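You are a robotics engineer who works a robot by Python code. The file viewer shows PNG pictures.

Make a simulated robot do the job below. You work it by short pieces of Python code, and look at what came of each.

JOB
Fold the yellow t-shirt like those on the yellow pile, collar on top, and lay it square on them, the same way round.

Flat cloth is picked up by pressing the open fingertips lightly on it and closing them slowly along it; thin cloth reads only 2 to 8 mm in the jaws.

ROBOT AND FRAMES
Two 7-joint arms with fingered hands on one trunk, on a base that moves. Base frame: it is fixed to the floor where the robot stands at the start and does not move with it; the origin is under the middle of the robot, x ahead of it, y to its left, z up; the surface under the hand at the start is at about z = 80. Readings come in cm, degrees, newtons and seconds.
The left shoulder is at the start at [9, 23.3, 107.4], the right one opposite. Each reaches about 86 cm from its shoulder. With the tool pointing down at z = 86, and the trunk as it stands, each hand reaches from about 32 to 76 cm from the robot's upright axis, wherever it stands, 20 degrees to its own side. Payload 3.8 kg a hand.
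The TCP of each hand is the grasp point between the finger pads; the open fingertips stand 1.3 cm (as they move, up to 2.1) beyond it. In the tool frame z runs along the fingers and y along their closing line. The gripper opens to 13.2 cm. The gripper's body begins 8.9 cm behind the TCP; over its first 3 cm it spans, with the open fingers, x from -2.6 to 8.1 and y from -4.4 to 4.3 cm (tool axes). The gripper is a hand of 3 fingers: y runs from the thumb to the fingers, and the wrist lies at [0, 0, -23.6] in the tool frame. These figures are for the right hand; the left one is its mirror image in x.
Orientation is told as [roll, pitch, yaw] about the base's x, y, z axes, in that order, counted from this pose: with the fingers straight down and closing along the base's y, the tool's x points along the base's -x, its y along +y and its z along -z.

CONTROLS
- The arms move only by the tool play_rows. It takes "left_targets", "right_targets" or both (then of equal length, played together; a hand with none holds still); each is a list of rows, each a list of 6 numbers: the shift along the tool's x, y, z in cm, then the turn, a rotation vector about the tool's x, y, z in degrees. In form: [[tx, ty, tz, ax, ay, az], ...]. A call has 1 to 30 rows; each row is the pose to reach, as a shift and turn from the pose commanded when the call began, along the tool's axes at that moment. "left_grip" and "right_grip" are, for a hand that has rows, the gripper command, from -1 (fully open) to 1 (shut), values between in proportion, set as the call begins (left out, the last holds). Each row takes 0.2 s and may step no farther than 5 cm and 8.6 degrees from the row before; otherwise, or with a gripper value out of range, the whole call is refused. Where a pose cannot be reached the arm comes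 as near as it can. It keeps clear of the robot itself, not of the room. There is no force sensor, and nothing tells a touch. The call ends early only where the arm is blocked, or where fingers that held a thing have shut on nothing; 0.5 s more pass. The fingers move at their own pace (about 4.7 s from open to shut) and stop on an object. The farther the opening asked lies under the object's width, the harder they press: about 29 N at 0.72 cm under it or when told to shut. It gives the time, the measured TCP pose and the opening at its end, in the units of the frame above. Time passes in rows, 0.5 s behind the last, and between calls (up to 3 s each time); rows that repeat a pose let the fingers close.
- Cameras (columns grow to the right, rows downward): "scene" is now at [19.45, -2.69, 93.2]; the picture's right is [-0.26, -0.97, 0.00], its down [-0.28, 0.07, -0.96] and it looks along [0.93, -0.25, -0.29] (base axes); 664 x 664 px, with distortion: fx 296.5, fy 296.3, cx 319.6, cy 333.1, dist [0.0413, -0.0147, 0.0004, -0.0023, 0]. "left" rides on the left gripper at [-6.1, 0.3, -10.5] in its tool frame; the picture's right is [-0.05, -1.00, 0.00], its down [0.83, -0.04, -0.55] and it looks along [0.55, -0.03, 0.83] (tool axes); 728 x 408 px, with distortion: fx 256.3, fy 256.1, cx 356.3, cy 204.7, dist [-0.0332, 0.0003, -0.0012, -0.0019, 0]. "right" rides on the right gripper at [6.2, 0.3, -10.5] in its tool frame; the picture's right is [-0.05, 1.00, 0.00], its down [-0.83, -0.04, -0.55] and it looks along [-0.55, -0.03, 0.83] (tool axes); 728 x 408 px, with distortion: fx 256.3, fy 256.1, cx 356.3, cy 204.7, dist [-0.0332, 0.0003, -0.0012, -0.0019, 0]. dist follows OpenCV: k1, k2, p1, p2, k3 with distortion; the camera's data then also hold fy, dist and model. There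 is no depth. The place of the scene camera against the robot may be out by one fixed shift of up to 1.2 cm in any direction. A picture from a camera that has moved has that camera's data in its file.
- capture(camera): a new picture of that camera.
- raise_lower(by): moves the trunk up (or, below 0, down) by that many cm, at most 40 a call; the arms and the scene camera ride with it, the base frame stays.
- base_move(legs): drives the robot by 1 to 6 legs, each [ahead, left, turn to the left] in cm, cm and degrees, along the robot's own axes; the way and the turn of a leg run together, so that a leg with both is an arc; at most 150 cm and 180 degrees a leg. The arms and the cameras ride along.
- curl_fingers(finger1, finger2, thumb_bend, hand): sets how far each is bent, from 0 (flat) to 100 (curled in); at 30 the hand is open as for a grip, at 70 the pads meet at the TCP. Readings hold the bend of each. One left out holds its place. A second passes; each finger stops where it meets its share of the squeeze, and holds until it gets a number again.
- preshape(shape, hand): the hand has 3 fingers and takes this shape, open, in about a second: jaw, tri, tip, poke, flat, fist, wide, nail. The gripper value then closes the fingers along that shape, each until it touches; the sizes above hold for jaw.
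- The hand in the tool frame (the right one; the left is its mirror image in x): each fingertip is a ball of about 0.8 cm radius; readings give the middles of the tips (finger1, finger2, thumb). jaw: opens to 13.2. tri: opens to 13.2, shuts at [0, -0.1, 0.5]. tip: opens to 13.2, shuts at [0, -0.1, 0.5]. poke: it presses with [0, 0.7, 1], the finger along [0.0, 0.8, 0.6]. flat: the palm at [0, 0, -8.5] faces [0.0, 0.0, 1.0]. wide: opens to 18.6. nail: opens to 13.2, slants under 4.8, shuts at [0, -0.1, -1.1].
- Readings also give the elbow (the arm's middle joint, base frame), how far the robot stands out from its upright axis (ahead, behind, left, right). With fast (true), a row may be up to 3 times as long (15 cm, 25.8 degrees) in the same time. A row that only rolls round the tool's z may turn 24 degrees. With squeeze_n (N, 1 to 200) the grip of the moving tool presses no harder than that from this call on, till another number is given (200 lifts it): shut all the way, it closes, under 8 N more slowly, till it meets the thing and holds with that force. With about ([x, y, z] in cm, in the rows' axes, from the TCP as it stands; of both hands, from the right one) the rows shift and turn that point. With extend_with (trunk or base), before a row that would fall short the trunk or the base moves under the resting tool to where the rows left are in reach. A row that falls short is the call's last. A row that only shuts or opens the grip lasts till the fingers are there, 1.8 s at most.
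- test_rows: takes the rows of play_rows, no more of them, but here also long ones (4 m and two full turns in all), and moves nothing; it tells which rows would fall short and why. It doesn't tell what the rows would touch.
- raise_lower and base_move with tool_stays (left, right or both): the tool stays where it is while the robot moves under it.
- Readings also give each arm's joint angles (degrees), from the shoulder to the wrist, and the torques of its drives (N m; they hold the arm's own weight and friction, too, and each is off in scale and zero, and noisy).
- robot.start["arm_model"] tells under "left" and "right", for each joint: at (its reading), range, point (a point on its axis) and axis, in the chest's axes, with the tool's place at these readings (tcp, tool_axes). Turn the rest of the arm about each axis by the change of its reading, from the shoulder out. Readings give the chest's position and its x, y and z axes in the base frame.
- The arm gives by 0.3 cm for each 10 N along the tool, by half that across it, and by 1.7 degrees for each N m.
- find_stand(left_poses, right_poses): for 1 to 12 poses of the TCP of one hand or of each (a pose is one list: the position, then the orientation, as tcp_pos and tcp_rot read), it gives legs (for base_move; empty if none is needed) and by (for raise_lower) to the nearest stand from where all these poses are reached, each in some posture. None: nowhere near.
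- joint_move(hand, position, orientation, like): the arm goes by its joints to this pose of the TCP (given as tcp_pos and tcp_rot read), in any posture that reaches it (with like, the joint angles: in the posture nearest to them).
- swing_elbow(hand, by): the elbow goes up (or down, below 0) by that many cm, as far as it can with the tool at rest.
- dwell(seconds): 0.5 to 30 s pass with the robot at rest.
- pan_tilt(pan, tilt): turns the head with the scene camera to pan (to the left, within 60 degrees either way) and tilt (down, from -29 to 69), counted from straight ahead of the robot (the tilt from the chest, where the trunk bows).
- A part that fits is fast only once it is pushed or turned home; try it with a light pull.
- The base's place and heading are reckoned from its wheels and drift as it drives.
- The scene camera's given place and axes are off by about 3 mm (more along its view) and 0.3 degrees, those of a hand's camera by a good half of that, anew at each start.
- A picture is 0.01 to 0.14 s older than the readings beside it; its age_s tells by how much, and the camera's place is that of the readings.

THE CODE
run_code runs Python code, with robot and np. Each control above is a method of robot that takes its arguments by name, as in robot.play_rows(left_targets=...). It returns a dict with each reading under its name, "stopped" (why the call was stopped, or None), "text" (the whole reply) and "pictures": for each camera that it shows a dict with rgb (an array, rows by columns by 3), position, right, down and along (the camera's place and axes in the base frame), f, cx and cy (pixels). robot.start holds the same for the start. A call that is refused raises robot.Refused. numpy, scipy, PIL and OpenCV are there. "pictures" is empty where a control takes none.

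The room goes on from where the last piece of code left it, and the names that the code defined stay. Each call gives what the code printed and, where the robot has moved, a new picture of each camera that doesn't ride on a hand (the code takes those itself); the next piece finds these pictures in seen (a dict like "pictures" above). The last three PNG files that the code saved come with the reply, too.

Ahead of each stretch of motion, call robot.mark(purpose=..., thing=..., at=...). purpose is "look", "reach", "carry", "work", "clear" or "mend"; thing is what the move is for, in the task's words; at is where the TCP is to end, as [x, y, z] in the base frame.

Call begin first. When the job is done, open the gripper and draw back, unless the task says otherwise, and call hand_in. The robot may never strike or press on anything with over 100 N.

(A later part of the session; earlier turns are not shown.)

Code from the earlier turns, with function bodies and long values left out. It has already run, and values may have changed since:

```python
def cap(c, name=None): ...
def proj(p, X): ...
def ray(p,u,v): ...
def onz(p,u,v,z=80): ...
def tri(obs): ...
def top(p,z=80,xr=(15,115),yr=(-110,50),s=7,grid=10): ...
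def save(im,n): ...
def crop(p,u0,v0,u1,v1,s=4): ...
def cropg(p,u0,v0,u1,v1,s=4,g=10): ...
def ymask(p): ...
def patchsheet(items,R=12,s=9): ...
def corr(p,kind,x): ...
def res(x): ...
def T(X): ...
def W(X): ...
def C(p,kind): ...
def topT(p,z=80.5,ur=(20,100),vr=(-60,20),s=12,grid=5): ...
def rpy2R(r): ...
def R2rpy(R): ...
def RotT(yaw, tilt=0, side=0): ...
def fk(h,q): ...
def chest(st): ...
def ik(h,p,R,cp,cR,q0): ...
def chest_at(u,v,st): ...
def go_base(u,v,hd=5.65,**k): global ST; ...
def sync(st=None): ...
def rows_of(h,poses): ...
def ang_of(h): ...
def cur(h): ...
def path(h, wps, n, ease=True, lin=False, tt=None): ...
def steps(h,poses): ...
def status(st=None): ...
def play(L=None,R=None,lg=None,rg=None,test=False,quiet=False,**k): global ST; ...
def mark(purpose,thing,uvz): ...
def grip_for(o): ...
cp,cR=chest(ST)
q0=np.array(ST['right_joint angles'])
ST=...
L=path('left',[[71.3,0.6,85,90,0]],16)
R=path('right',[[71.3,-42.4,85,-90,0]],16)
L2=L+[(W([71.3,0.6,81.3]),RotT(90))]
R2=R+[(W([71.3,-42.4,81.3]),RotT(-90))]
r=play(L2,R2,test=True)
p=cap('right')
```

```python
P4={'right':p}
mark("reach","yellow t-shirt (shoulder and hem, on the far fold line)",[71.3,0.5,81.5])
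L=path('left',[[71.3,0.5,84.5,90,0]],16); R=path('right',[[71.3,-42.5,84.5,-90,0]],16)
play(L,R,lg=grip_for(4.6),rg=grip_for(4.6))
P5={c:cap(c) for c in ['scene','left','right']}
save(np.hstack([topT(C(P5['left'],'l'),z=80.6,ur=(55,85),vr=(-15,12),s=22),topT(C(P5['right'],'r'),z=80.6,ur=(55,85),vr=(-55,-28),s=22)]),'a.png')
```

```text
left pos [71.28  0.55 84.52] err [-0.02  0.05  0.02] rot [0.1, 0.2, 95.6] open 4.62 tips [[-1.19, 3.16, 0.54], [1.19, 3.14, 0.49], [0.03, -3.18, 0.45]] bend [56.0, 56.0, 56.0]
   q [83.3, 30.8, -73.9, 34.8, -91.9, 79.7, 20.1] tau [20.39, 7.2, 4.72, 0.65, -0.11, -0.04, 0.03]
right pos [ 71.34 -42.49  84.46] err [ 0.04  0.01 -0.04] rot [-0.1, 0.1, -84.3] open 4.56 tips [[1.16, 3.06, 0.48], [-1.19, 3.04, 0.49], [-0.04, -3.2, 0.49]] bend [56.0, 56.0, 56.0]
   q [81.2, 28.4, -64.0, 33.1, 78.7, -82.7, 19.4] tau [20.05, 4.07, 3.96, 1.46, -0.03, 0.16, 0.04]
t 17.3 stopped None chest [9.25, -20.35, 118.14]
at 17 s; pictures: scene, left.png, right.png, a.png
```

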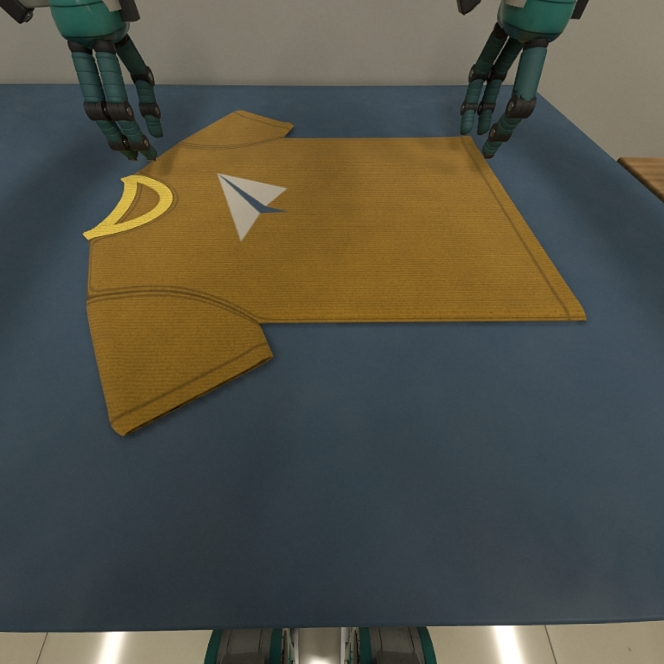

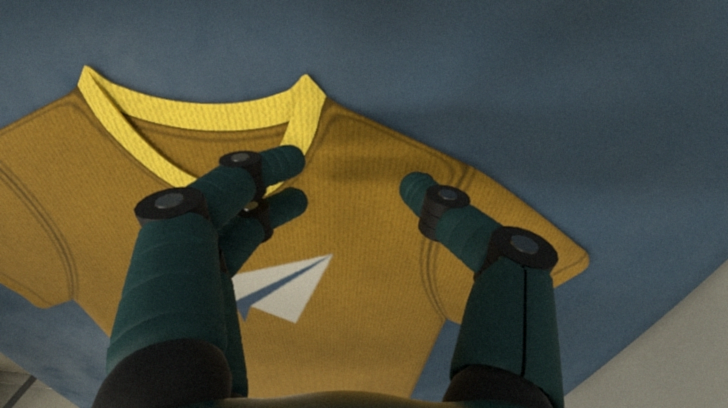

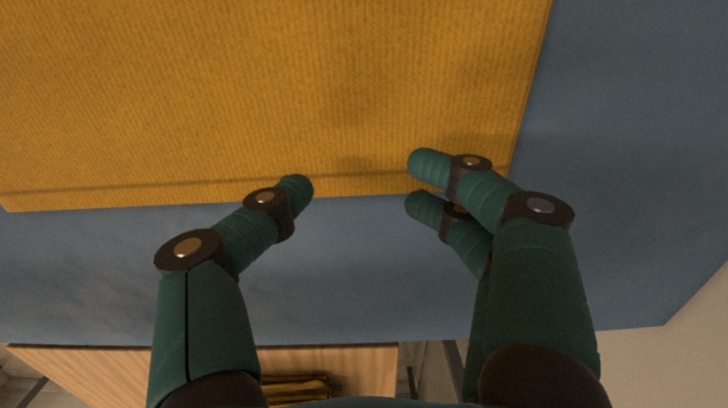

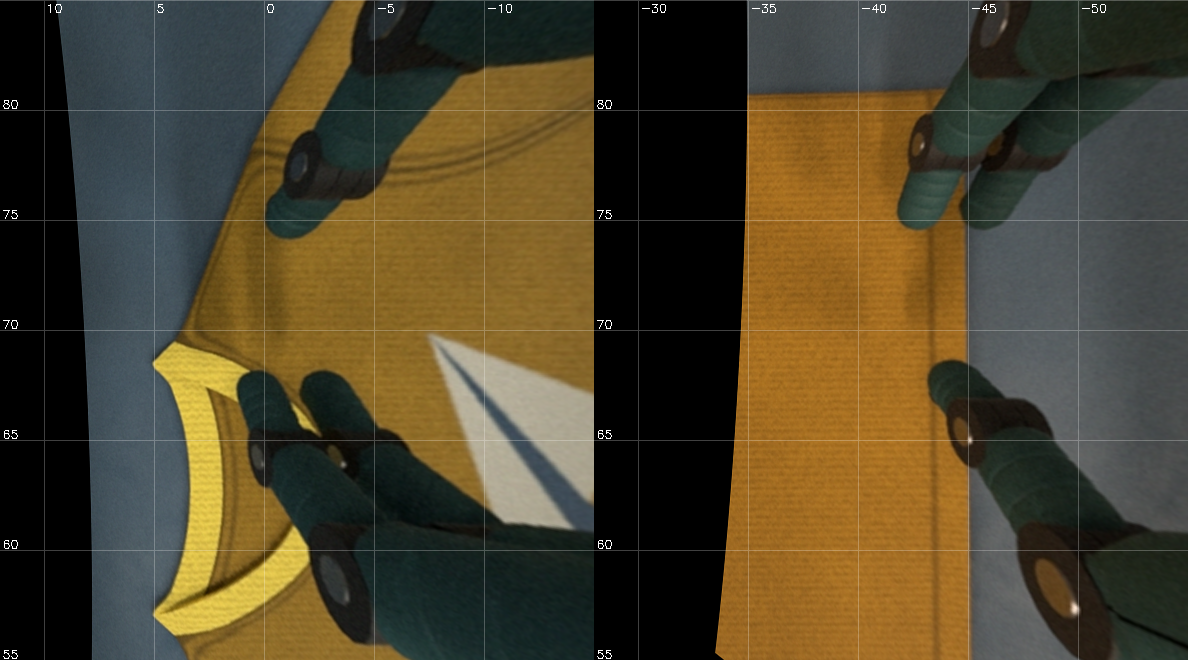

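```python
def both(l,r,n,**k):
    return play(path('left',[l],n) if l is not None else None,path('right',[r],n) if r is not None else None,**k)
both([72.05,0.6,82.0,90,0],[72.1,-42.7,82.0,-90,0],4)
both([72.05,0.6,81.6,90,0],[72.1,-42.7,81.6,-90,0],1)
P6={c:cap(c) for c in ['left','right']}
```

```text
left pos [71.99  0.59 82.03] err [-0.06 -0.01  0.03] rot [0.1, 0.2, 95.6] open 4.66 tips [[-1.19, 3.16, 0.54], [1.19, 3.14, 0.49], [0.03, -3.18, 0.45]] bend [56.0, 56.0, 56.0]
   q [83.4, 24.1, -75.0, 21.4, -90.5, 77.3, 13.1] tau [21.39, 7.01, 3.06, 0.32, -0.2, 0.11, 0.12]
right pos [ 72.14 -42.71  81.93] err [ 0.04 -0.01 -0.07] rot [-0.1, 0.2, -84.3] open 4.56 tips [[1.16, 3.06, 0.48], [-1.19, 3.04, 0.49], [-0.04, -3.2, 0.49]] bend [56.0, 56.0, 56.0]
   q [83.3, 19.8, -65.4, 13.8, 80.8, -78.4, 9.2] tau [20.54, 4.1, 1.64, 1.55, -0.04, 0.06, 0.07]
t 18.7 stopped None chest [9.31, -20.37, 118.1]
left pos [72.05  0.58 81.99] err [-0.   -0.02  0.39] rot [0.0, 0.1, 95.6] open 4.49 tips [[-1.19, 3.16, 0.54], [1.19, 3.14, 0.49], [0.02, -3.08, 0.34]] bend [56.0, 56.0, 57.0]
   q [83.6, 23.8, -74.9, 20.7, -90.5, 77.2, 12.7] tau [16.5, 5.75, 2.42, 0.56, -0.12, -0.27, 0.07]
right pos [ 72.07 -42.73  81.61] err [-0.03 -0.03  0.01] rot [-0.1, 0.1, -84.3] open 4.56 tips [[1.16, 3.06, 0.48], [-1.19, 3.04, 0.49], [-0.04, -3.2, 0.49]] bend [56.0, 56.0, 56.0]
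   q [83.8, 18.6, -65.7, 11.1, 81.2, -78.0, 7.9] tau [19.46, 2.89, 1.45, 1.08, 0.1, 0.1, -0.03]
t 20.3 stopped None chest [9.31, -20.41, 118.05]
at 20 s; pictures: scene, left.png, right.png
```

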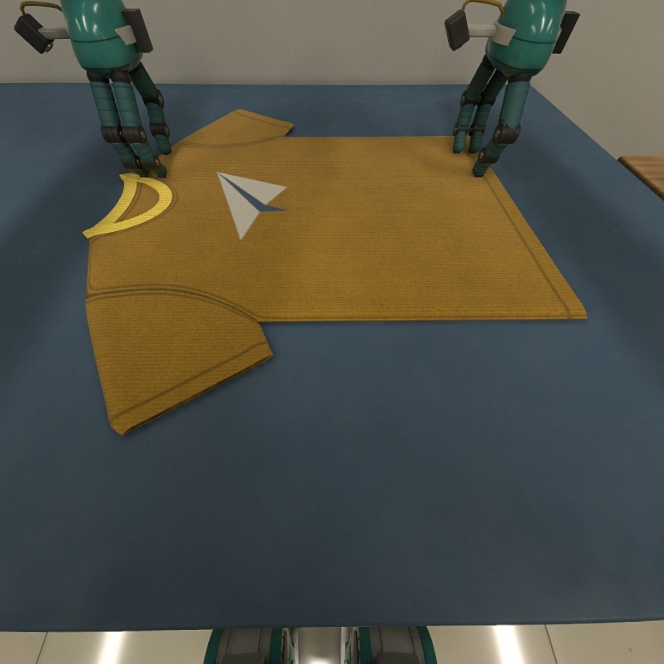

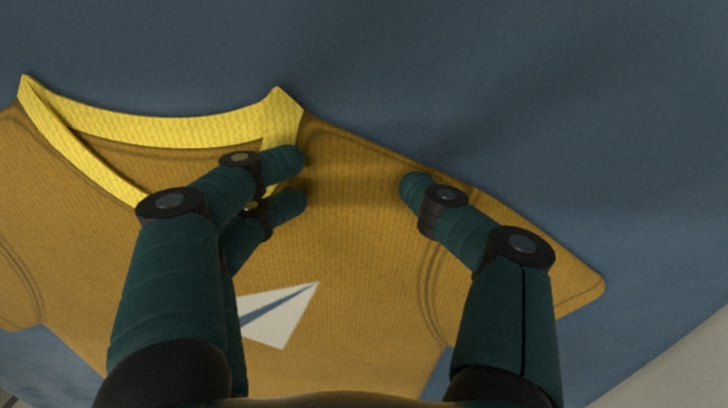

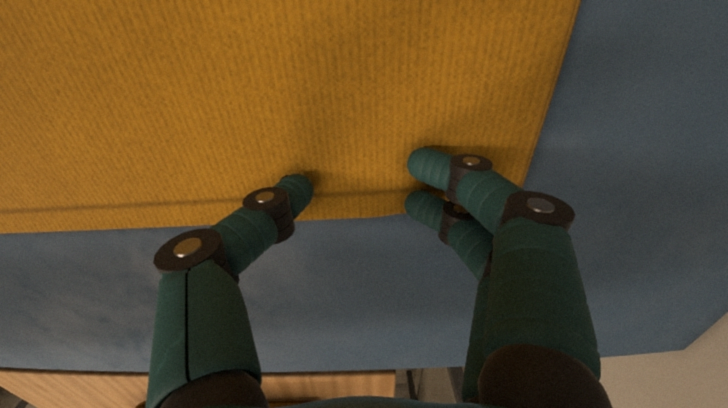

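```python
both([72.05,0.6,81.65,90,0],[72.1,-42.7,81.3,-90,0],1)
mark("work","yellow t-shirt (pinch the far fold line)",[72.05,0.6,81.65])
both([72.05,0.6,81.65,90,0],[72.1,-42.7,81.3,-90,0],10,lg=1,rg=1)
P7={c:cap(c) for c in ['left','right']}
```

```text
left pos [72.02  0.58 81.98] err [-0.03 -0.02  0.33] rot [-0.1, 0.2, 95.6] open 4.62 tips [[-1.19, 3.16, 0.54], [1.19, 3.14, 0.49], [0.04, -3.16, 0.47]] bend [56.0, 56.0, 56.0]
   q [83.4, 22.3, -74.5, 17.7, -90.6, 77.1, 11.1] tau [17.22, 5.02, 2.53, 0.3, 0.01, -0.06, 0.08]
right pos [ 72.11 -42.67  81.57] err [0.01 0.03 0.27] rot [0.6, 0.1, -84.3] open 4.56 tips [[1.16, 3.06, 0.48], [-1.19, 3.04, 0.49], [-0.04, -3.2, 0.49]] bend [56.0, 56.0, 56.0]
   q [83.3, 18.4, -65.8, 11.2, 81.1, -77.2, 8.0] tau [17.2, 3.14, 1.72, 1.82, 0.05, 0.04, 0.09]
t 21.0 stopped None chest [9.14, -20.41, 118.15]
left pos [72.06  0.51 81.97] err [ 0.01 -0.09  0.32] rot [-0.1, 0.2, 95.6] open 0.0 tips [[-1.21, 0.64, 0.46], [1.23, 0.56, 0.46], [0.03, -0.83, 0.38]] bend [71.0, 71.0, 70.0]
   q [83.5, 22.5, -74.7, 18.1, -90.4, 77.0, 11.3] tau [17.92, 5.94, 2.12, -0.36, -0.28, -0.1, 0.03]
right pos [ 72.16 -42.61  81.58] err [0.06 0.09 0.28] rot [0.5, 0.2, -84.3] open 0.0 tips [[1.16, 0.31, 0.43], [-1.17, 0.37, 0.53], [0.01, -0.87, 0.47]] bend [72.0, 72.0, 70.0]
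   q [83.4, 18.5, -65.8, 11.3, 81.1, -77.3, 8.0] tau [16.68, 3.01, 1.1, 1.24, -0.18, 0.13, 0.04]
t 25.8 stopped None chest [9.16, -20.38, 118.13]
at 26 s; pictures: scene, left.png, right.png
```

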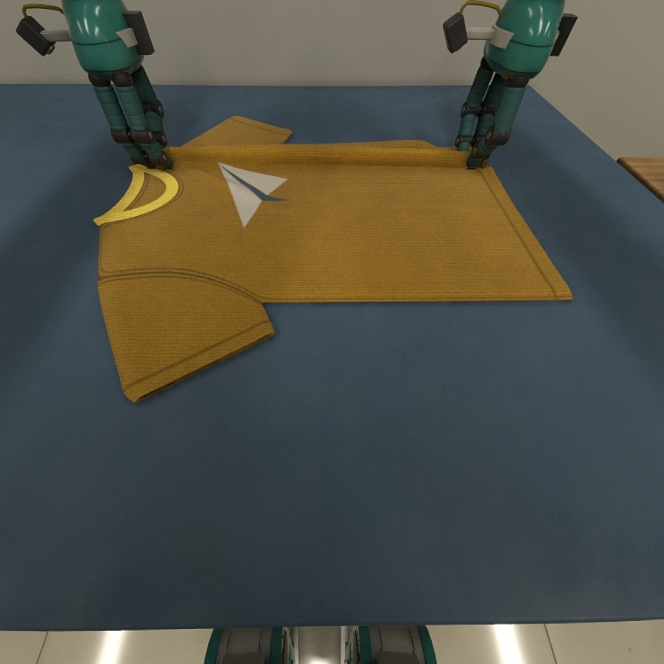

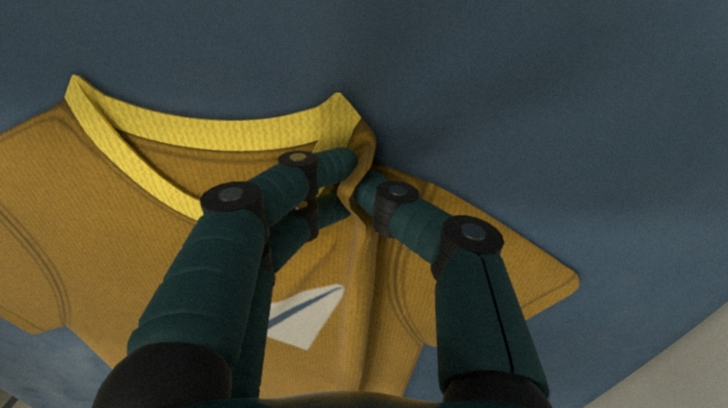

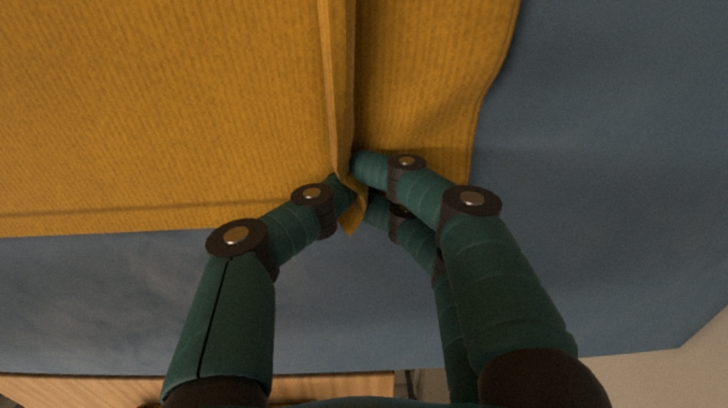

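```python
mark("work","yellow t-shirt (lift by the fold line)",[74,0.6,123])
both([72.2,0.6,91,90,8],[72.2,-42.7,91,-90,8],8)
P8={c:cap(c) for c in ['left','right']}
```

```text
left pos [72.19  0.62 90.97] err [-0.01  0.02 -0.03] rot [-8.1, 0.1, 95.6] open 0.0 tips [[-1.21, 0.64, 0.46], [1.23, 0.56, 0.46], [0.03, -0.83, 0.38]] bend [71.0, 71.0, 70.0]
   q [86.6, 42.3, -74.8, 55.8, -93.8, 77.1, 31.7] tau [19.9, 8.01, 6.17, -0.43, -0.39, -0.02, 0.02]
right pos [ 72.22 -42.65  90.97] err [ 0.02  0.05 -0.03] rot [7.9, 0.0, -84.3] open 0.0 tips [[1.16, 0.31, 0.43], [-1.17, 0.37, 0.53], [0.01, -0.87, 0.47]] bend [72.0, 72.0, 70.0]
   q [82.7, 39.8, -64.6, 54.7, 78.0, -82.0, 30.9] tau [18.82, 5.52, 5.3, 1.22, -0.21, 0.09, 0.03]
t 28.6 stopped None chest [9.31, -20.38, 118.07]
at 29 s; pictures: scene, left.png, right.png
```

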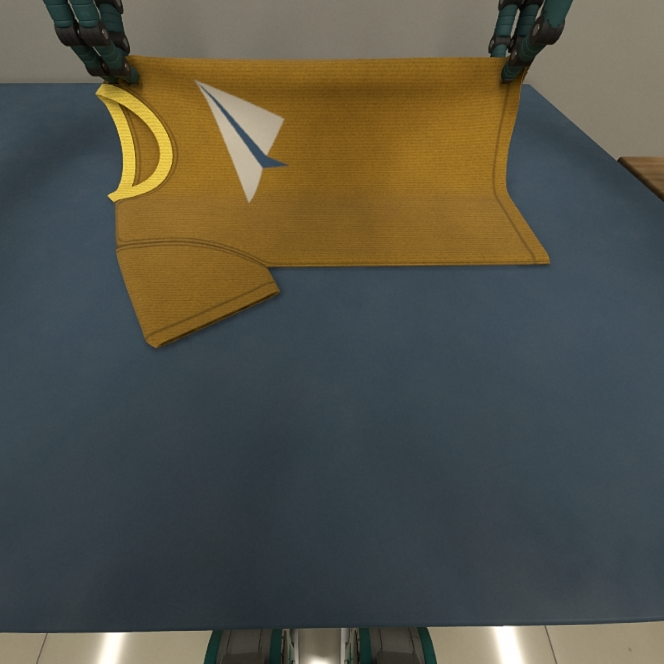

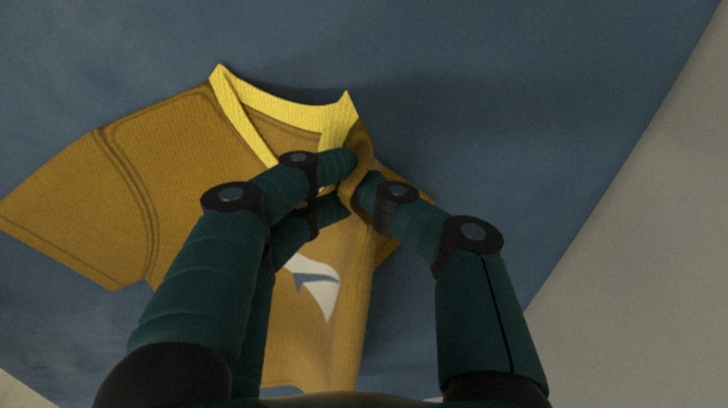

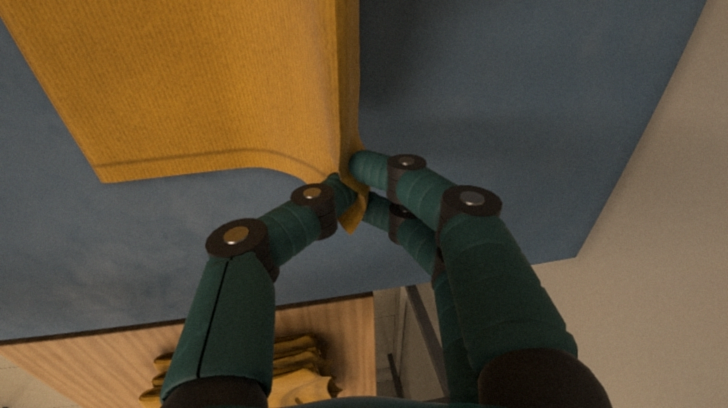

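```python
L=path('left',[[74,0.6,105,90,26],[77,0.6,119.5,90,45]],18); R=path('right',[[74,-42.7,105,-90,26],[77,-42.7,119.5,-90,45]],18)
r=play(L,R,test=True)
if 'every row is in reach' in r['text']:
    play(L,R)
    P9={c:cap(c) for c in ['left','right']}
```

```text
[(np.float64(2.010599750637469), np.float64(2.579392542275492)), (np.float64(2.010599750637469), np.float64(2.5793925422754906))]
every row is in reach
left fingertips at the last pose, as now bent (base frame): [[76.4, 9.4, 118.7], [76.6, 7.0, 118.7], [77.4, 8.3, 119.8]]
right fingertips at the last pose, as now bent (base frame): [[81.2, -33.6, 119.3], [81.5, -36.0, 119.4], [80.4, -34.9, 118.6]]
left pos [ 76.97   0.68 119.51] err [-0.03  0.08  0.01] rot [-44.9, 0.1, 95.5] open 0.0 tips [[-1.19, 0.48, 0.42], [1.23, 0.56, 0.46], [0.03, -0.83, 0.38]] bend [71.0, 71.0, 70.0]
   q [102.2, 59.1, -67.4, 79.6, -109.5, 71.9, 46.1] tau [18.4, 5.81, 7.82, -0.68, -0.82, -0.21, 0.06]
right pos [ 76.91 -42.59 119.38] err [-0.09  0.11 -0.12] rot [44.9, 0.0, -84.0] open 0.0 tips [[1.16, 0.31, 0.43], [-1.17, 0.37, 0.53], [0.01, -0.87, 0.47]] bend [72.0, 71.0, 70.0]
   q [96.8, 56.1, -57.4, 79.5, 64.8, -77.1, 44.3] tau [16.78, 4.3, 6.84, 0.46, -0.83, 0.29, 0.0]
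t 33.0 stopped None chest [9.33, -20.37, 118.07]
at 33 s; pictures: scene, left.png, right.png
```

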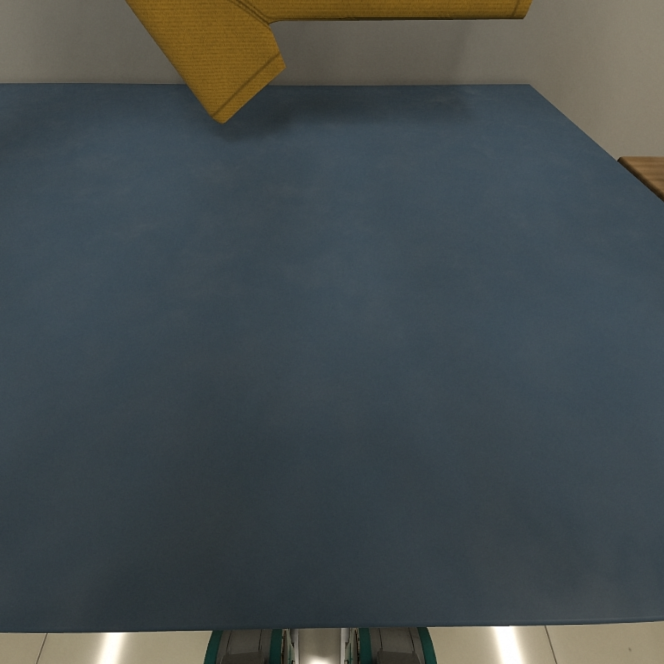

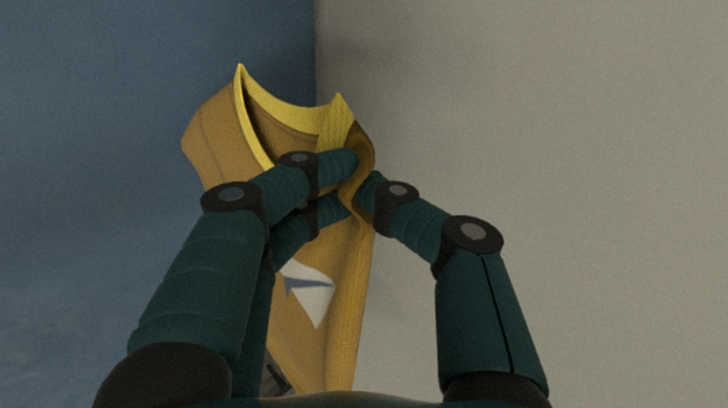

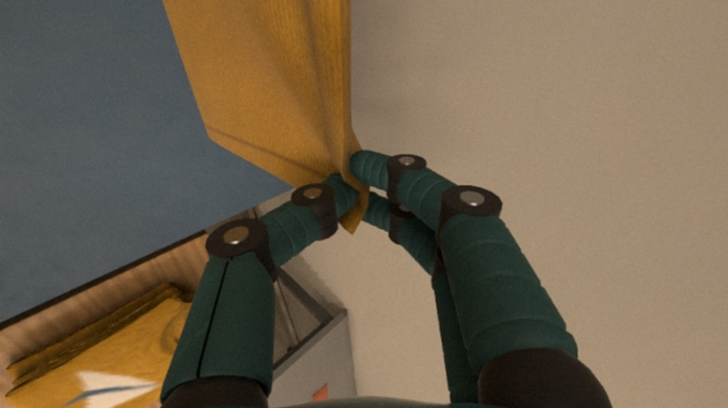

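```python
ps=C(seen['scene'],'s')
def onu(p,px,py,u):
    d=T(ray(p,px,py)); o=T(p['position']); return o+d*(u-o[0])/d[0]
for u in (76,78,80): print(onu(ps,222,124,u),onu(ps,526,18,u))
wp=[(69,116.3,42),(56,107,35),(45.5,95.5,24),(40,87,15),(38,82.6,10)]
L=path('left',[[u,0.6,z,90,t] for u,z,t in wp],28); R=path('right',[[u,-42.7,z,-90,t] for u,z,t in wp],28)
r=play(L,R,test=True)
```

```text
[76.   -7.47 83.68] [ 76.   -44.13  94.01]
[78.   -6.92 82.93] [ 78.   -45.1   93.68]
[80.   -6.37 82.18] [ 80.   -46.08  93.36]
[(np.float64(2.4933311906998523), np.float64(2.2438344190577624)), (np.float64(2.4933311906998465), np.float64(2.24383441905776))]
every row is in reach
left fingertips at the last pose, as now bent (base frame): [[37.2, 5.5, 82.0], [37.4, 3.1, 82.0], [38.6, 4.4, 82.3]]
right fingertips at the last pose, as now bent (base frame): [[42.3, -37.6, 82.1], [42.6, -40.0, 82.1], [41.2, -38.9, 82.0]]
at 34 s; pictures: scene
```

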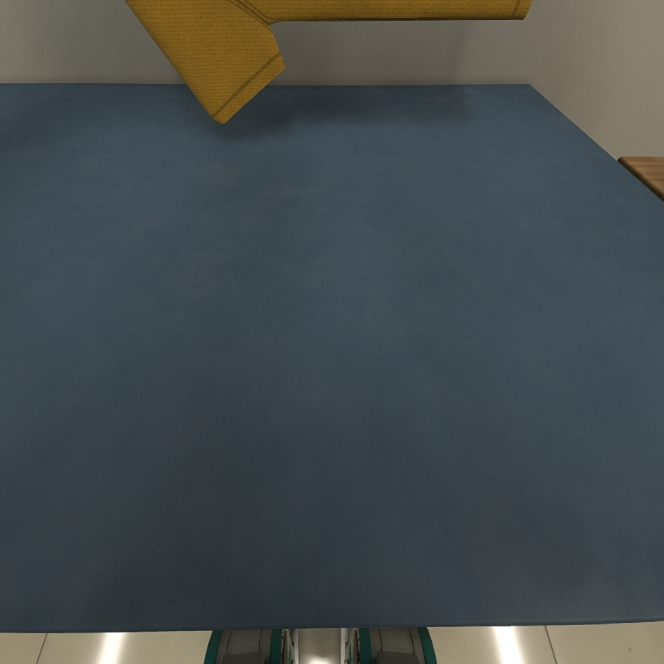

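```python
mark("work","yellow t-shirt (lay it front down, first side folded)",[38,0.6,83])
wp=[(69,116.3,42),(56,107,35),(48,98.5,27)]
L=path('left',[[u,0.6,z,90,t] for u,z,t in wp],20); R=path('right',[[u,-42.7,z,-90,t] for u,z,t in wp],20)
play(L,R)
P10={c:cap(c) for c in ['left','right']}
```

```text
left pos [48.    0.63 98.45] err [ 0.    0.03 -0.05] rot [-27.1, -0.1, 95.7] open 0.0 tips [[-1.19, 0.48, 0.42], [1.23, 0.56, 0.46], [0.03, -0.83, 0.38]] bend [71.0, 71.0, 70.0]
   q [83.1, 80.3, -72.2, 142.2, -114.7, 78.0, 85.5] tau [11.08, 6.42, 6.09, -0.49, -0.57, 0.25, 0.01]
right pos [ 47.93 -42.73  98.44] err [-0.07 -0.03 -0.06] rot [27.2, 0.1, -84.1] open 0.0 tips [[1.16, 0.31, 0.43], [-1.17, 0.37, 0.53], [0.01, -0.87, 0.47]] bend [72.0, 71.0, 70.0]
   q [73.3, 77.4, -60.3, 141.9, 64.8, -83.5, 83.0] tau [10.41, 4.59, 6.05, 0.11, -0.4, -0.16, 0.05]
t 39.4 stopped None chest [9.31, -20.37, 118.07]
at 39 s; pictures: scene, left.png, right.png
```

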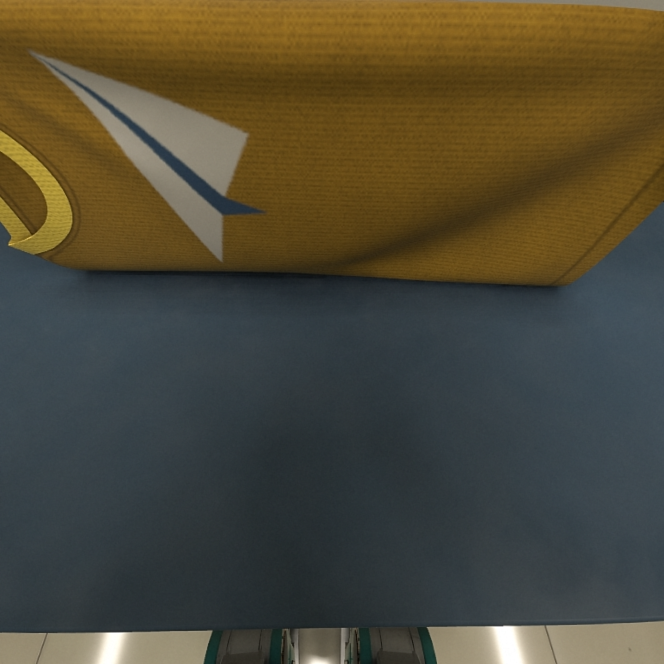

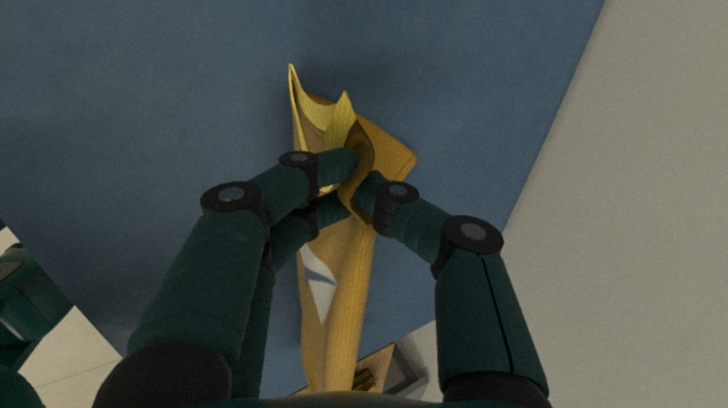

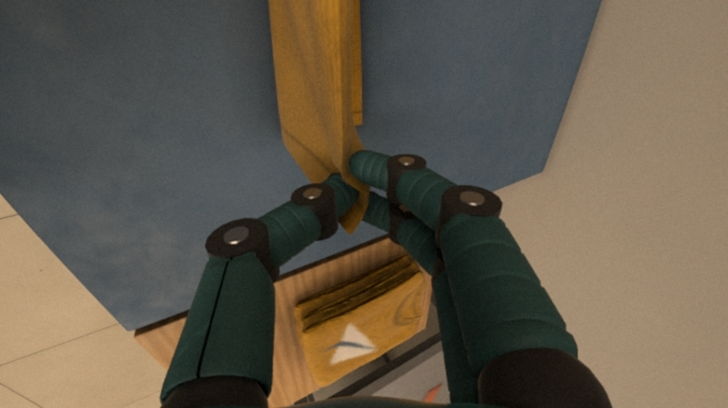

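```python
wp=[(43,95,13),(39.3,88.5,8),(37.3,83.0,7)]
L=path('left',[[u,0.6,z,90,t] for u,z,t in wp],16); R=path('right',[[u,-42.7,z-0.2,-90,t] for u,z,t in wp],16)
r=play(L,R,test=True)
if 'every row is in reach' in r['text']:
    play(L,R)
    P11={c:cap(c) for c in ['left','right']}
```

```text
[(np.float64(1.7500108613644358), np.float64(3.2773898360028153)), (np.float64(1.739756378201014), np.float64(3.2773898360028135))]
every row is in reach
left fingertips at the last pose, as now bent (base frame): [[36.5, 5.4, 82.4], [36.6, 3.0, 82.4], [37.9, 4.4, 82.7]]
right fingertips at the last pose, as now bent (base frame): [[41.6, -37.7, 82.2], [41.9, -40.1, 82.3], [40.5, -39.0, 82.2]]
left pos [37.27  0.65 82.95] err [-0.03  0.05 -0.05] rot [-7.3, 0.0, 95.7] open 0.0 tips [[-1.19, 0.48, 0.42], [1.23, 0.56, 0.46], [-0.05, -0.76, 0.44]] bend [71.0, 71.0, 70.0]
   q [67.1, 72.6, -84.7, 141.6, -123.3, 73.7, 89.6] tau [10.28, 6.83, 5.21, 2.37, -0.17, 0.46, 0.06]
right pos [ 37.26 -42.78  82.71] err [-0.04 -0.08 -0.09] rot [7.3, 0.0, -84.0] open 0.0 tips [[1.16, 0.31, 0.43], [-1.17, 0.37, 0.53], [0.01, -0.87, 0.47]] bend [72.0, 72.0, 70.0]
   q [57.1, 70.4, -73.1, 141.1, 56.4, -79.8, 85.6] tau [9.25, 5.42, 4.37, 2.43, -0.1, -0.2, 0.02]
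t 43.1 stopped None chest [9.36, -20.37, 118.02]
at 43 s; pictures: scene, left.png, right.png
```

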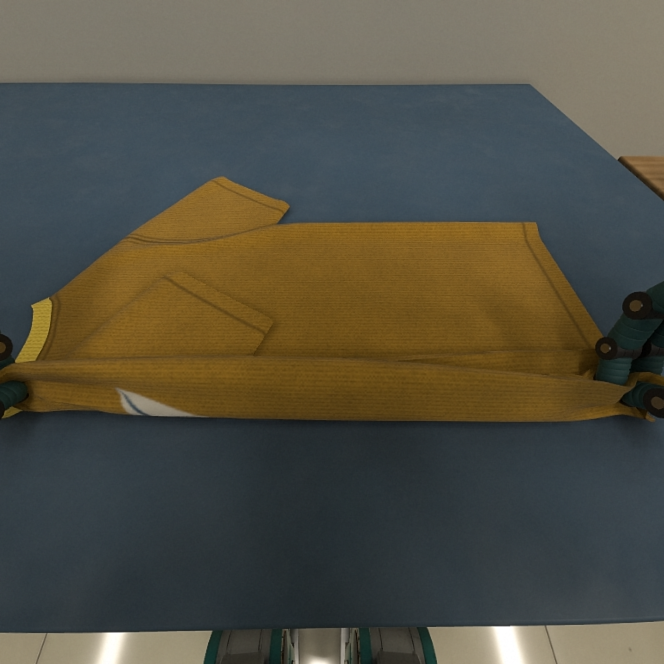

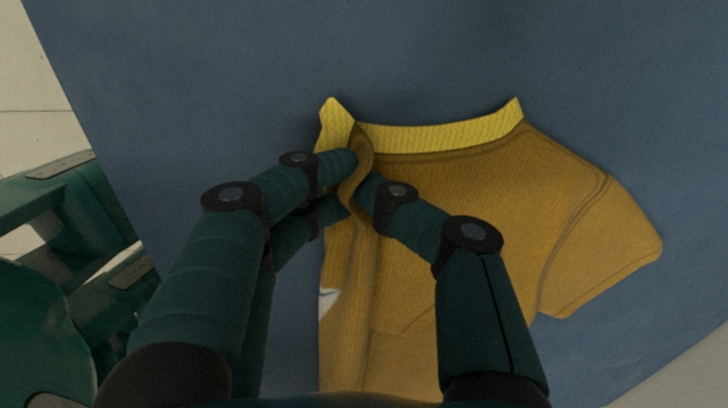

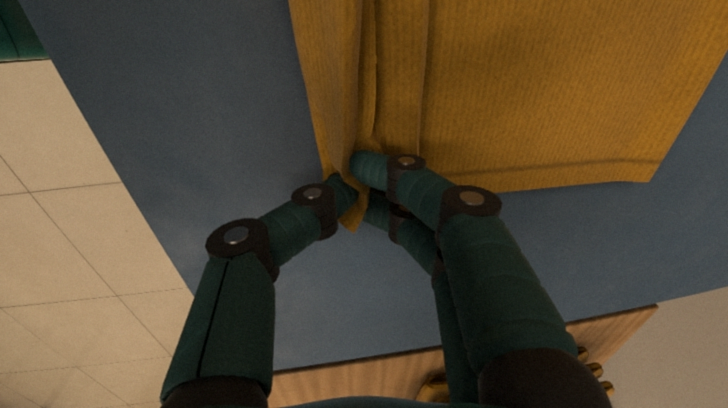

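```python
save(topT(C(seen['scene'],'s'),z=80.8,ur=(25,80),vr=(-55,15),s=16),'a.png')
save(np.hstack([topT(C(P11['left'],'l'),z=80.8,ur=(28,58),vr=(-15,12),s=22),topT(C(P11['right'],'r'),z=80.8,ur=(28,58),vr=(-55,-28),s=22)]),'b.png')
L=path('left',[[34.5,0.6,82.8,90,0],[32,0.6,86,90,-8]],8); R=path('right',[[34.5,-42.7,82.6,-90,0],[32,-42.7,86,-90,-8]],8)
r=play(L,R,test=True)
```

```text
[(np.float64(1.338404057077411), np.float64(2.3437500000000018)), (np.float64(1.4051330178328894), np.float64(2.343750000000002))]
every row is in reach
left fingertips at the last pose, as now bent (base frame): [[31.1, 4.9, 85.6], [31.2, 2.5, 85.6], [32.4, 3.8, 85.5]]
right fingertips at the last pose, as now bent (base frame): [[36.2, -38.2, 85.4], [36.5, -40.6, 85.3], [35.1, -39.5, 85.6]]
at 43 s; pictures: scene, a.png, b.png
```

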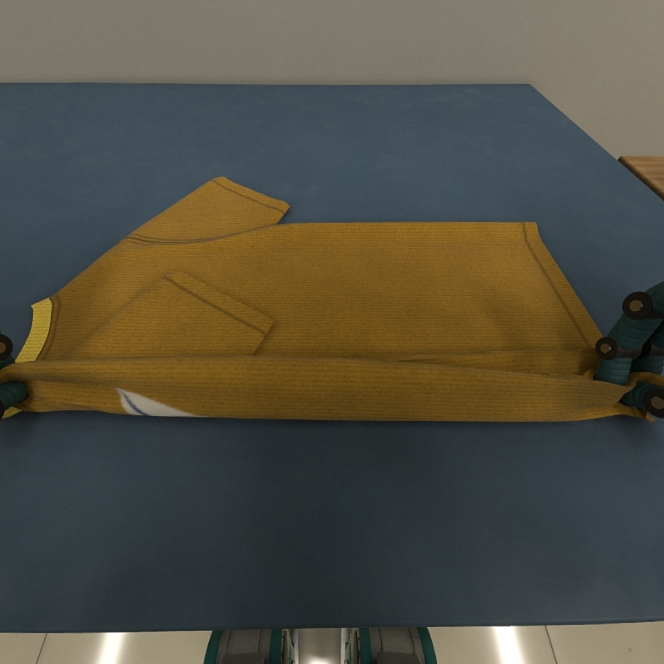

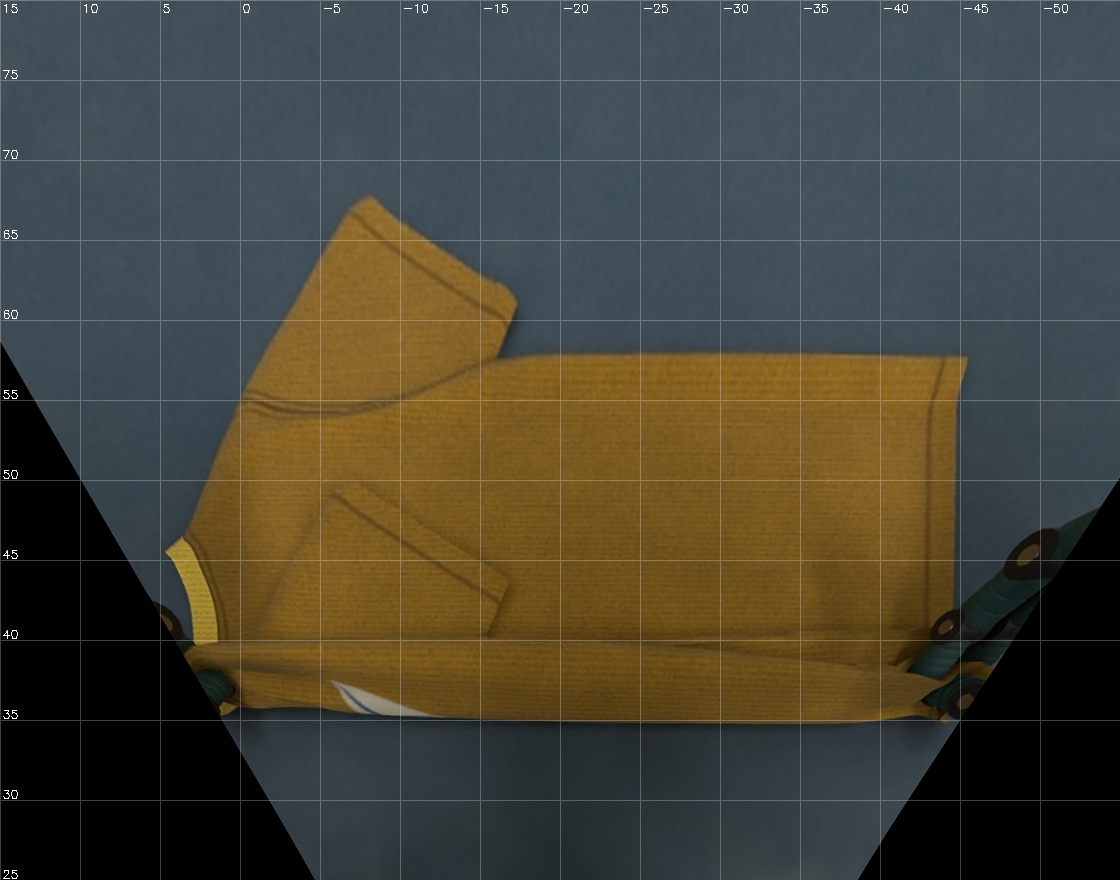

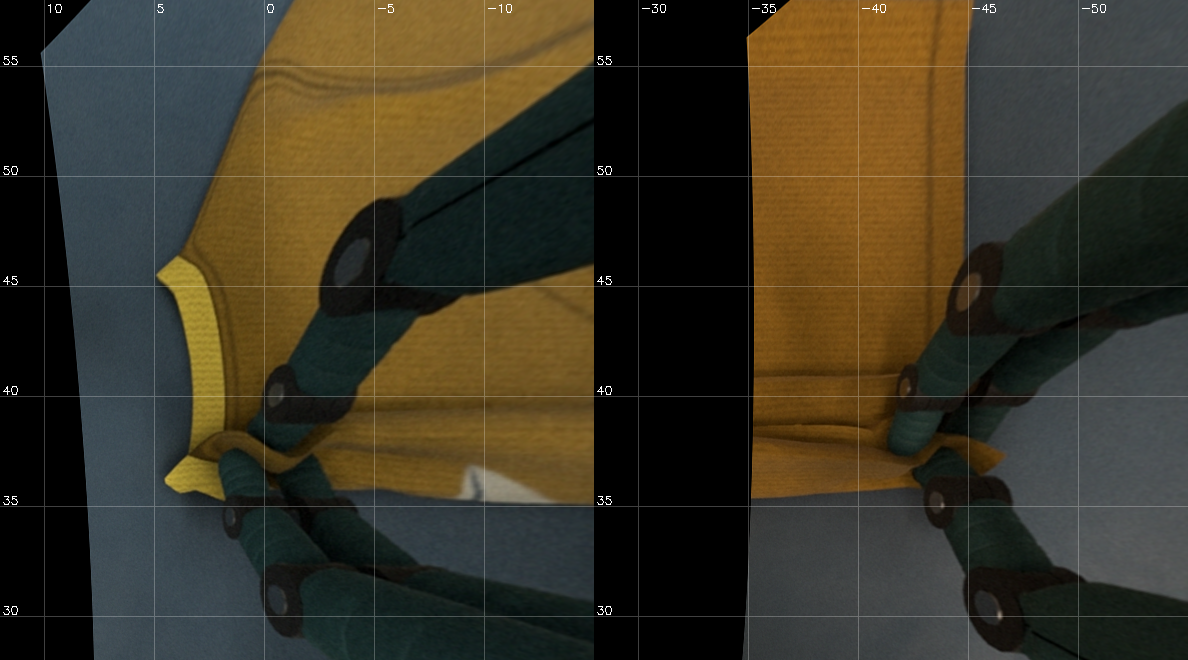

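```python
wp=[(33,82.9,-5),(31.5,83.3,-9),(29.8,85,-14),(30,89,-14)]
L=path('left',[[u,0.6,z,90,t] for u,z,t in wp],16); R=path('right',[[u,-42.7,z-0.2,-90,t] for u,z,t in wp],16)
r=play(L,R,test=True)
both([33,0.6,82.9,90,-5],[33,-42.7,82.7,-90,-5],8)
P12={c:cap(c) for c in ['left','right']}
save(topT(C(cap('scene'),'s'),z=80.8,ur=(25,80),vr=(-55,15),s=16),'scene.png')
```

```text
[(np.float64(1.1676493936182073), np.float64(2.8262955667662006)), (np.float64(1.167649393618207), np.float64(2.8262955667662006))]
every row is in reach
left fingertips at the last pose, as now bent (base frame): [[29.1, 4.7, 88.6], [29.2, 2.3, 88.7], [30.4, 3.6, 88.4]]
right fingertips at the last pose, as now bent (base frame): [[34.1, -38.4, 88.1], [34.4, -40.8, 88.1], [33.1, -39.7, 88.5]]
left pos [33.03  0.6  82.86] err [ 0.03  0.   -0.04] rot [4.7, 0.0, 95.7] open 0.0 tips [[-1.19, 0.48, 0.42], [1.23, 0.56, 0.46], [-0.05, -0.76, 0.44]] bend [71.0, 71.0, 70.0]
   q [67.4, 72.3, -84.3, 140.3, -109.9, 74.2, 85.2] tau [10.53, 6.98, 4.97, 2.02, 0.05, 0.29, 0.04]
right pos [ 33.01 -42.72  82.64] err [ 0.01 -0.02 -0.06] rot [-4.7, -0.2, -84.2] open 0.0 tips [[1.16, 0.31, 0.43], [-1.17, 0.37, 0.53], [0.01, -0.87, 0.47]] bend [72.0, 72.0, 70.0]
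   q [58.7, 70.1, -74.3, 139.9, 69.2, -80.3, 83.4] tau [8.96, 4.62, 4.87, 2.39, 0.0, -0.34, 0.09]
t 45.2 stopped None chest [9.36, -20.37, 118.03]
at 45 s; pictures: scene, left.png, right.png, scene.png
```

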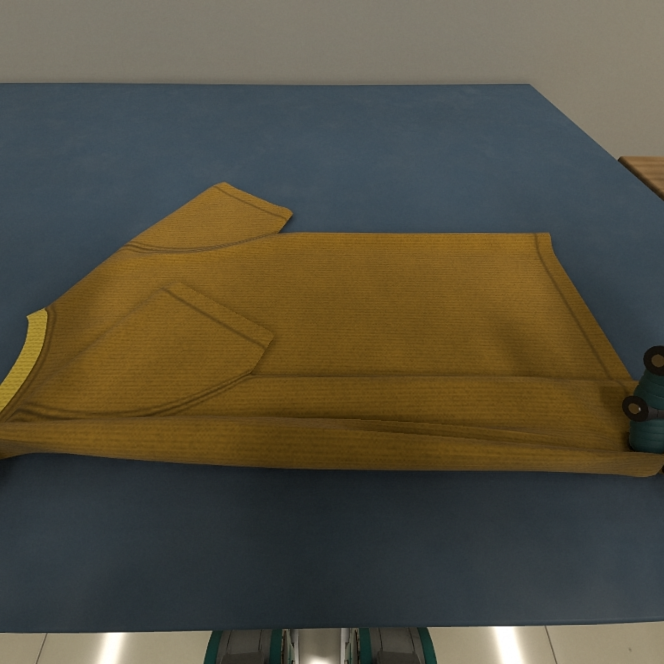

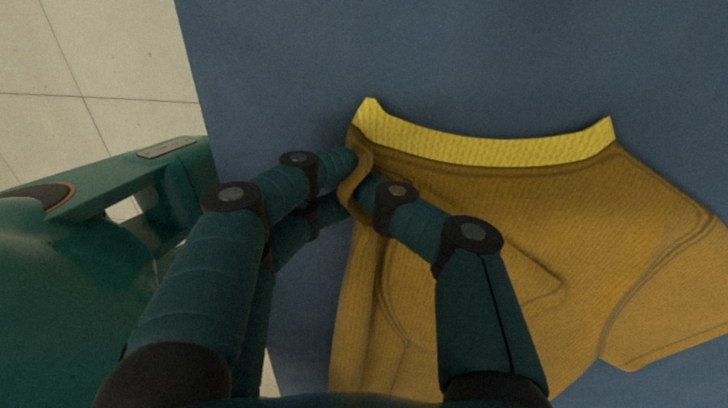

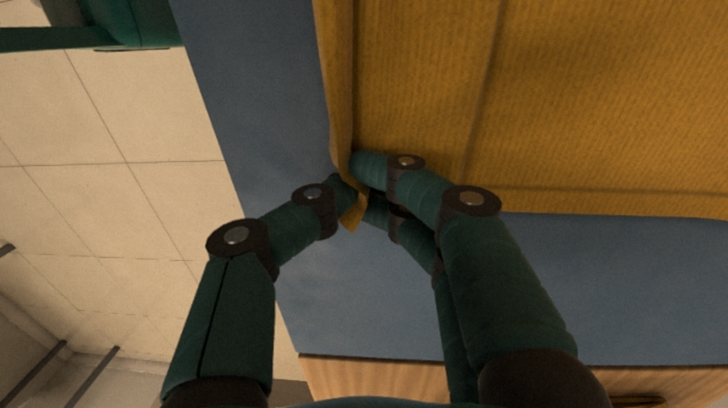

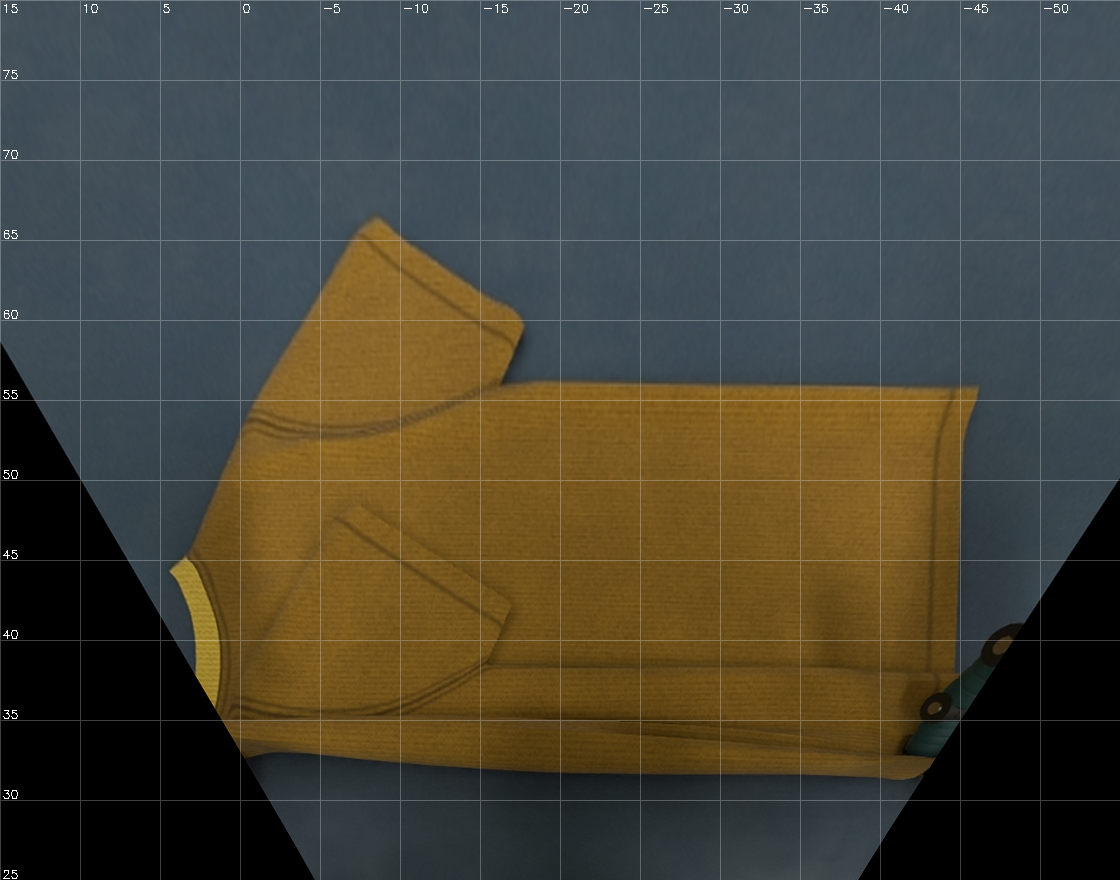

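```python
mark("clear","yellow t-shirt",[30,0.6,89])
wp=[(31.5,83.2,-9),(29.8,84.8,-13),(30,90,-13)]
L=path('left',[[u,0.6,z,90,t] for u,z,t in wp],14,tt=[5.5,9.5,14],ease=False); R=path('right',[[u,-42.7,z-0.2,-90,t] for u,z,t in wp],14,tt=[5.5,9.5,14],ease=False)
play(L,R,lg=grip_for(3.2),rg=grip_for(3.2))
P13={c:cap(c) for c in ['left','right','scene']}
save(topT(C(P13['scene'],'s'),z=80.8,ur=(25,80),vr=(-55,15),s=16),'scene.png')
```

```text
left pos [29.99  0.61 89.87] err [-0.01  0.01 -0.13] rot [12.9, -0.1, 95.5] open 3.23 tips [[-1.14, 2.39, 0.59], [1.18, 2.43, 0.52], [-0.03, -2.55, 0.42]] bend [60.0, 60.0, 60.0]
   q [53.9, 71.4, -53.9, 143.8, -90.5, 93.1, 82.4] tau [10.32, 7.72, 6.15, 1.99, 0.24, 0.12, 0.06]
right pos [ 29.93 -42.74  89.65] err [-0.07 -0.04 -0.15] rot [-12.8, -0.2, -84.3] open 3.26 tips [[1.13, 2.4, 0.43], [-1.19, 2.38, 0.52], [-0.05, -2.44, 0.39]] bend [60.0, 60.0, 60.0]
   q [60.7, 72.9, -62.4, 143.9, 89.5, -88.2, 83.2] tau [8.83, 4.13, 5.04, 2.33, 0.07, -0.06, 0.11]
t 49.5 stopped None chest [9.28, -20.38, 118.09]
at 49 s; pictures: scene, left.png, right.png, scene.png
```

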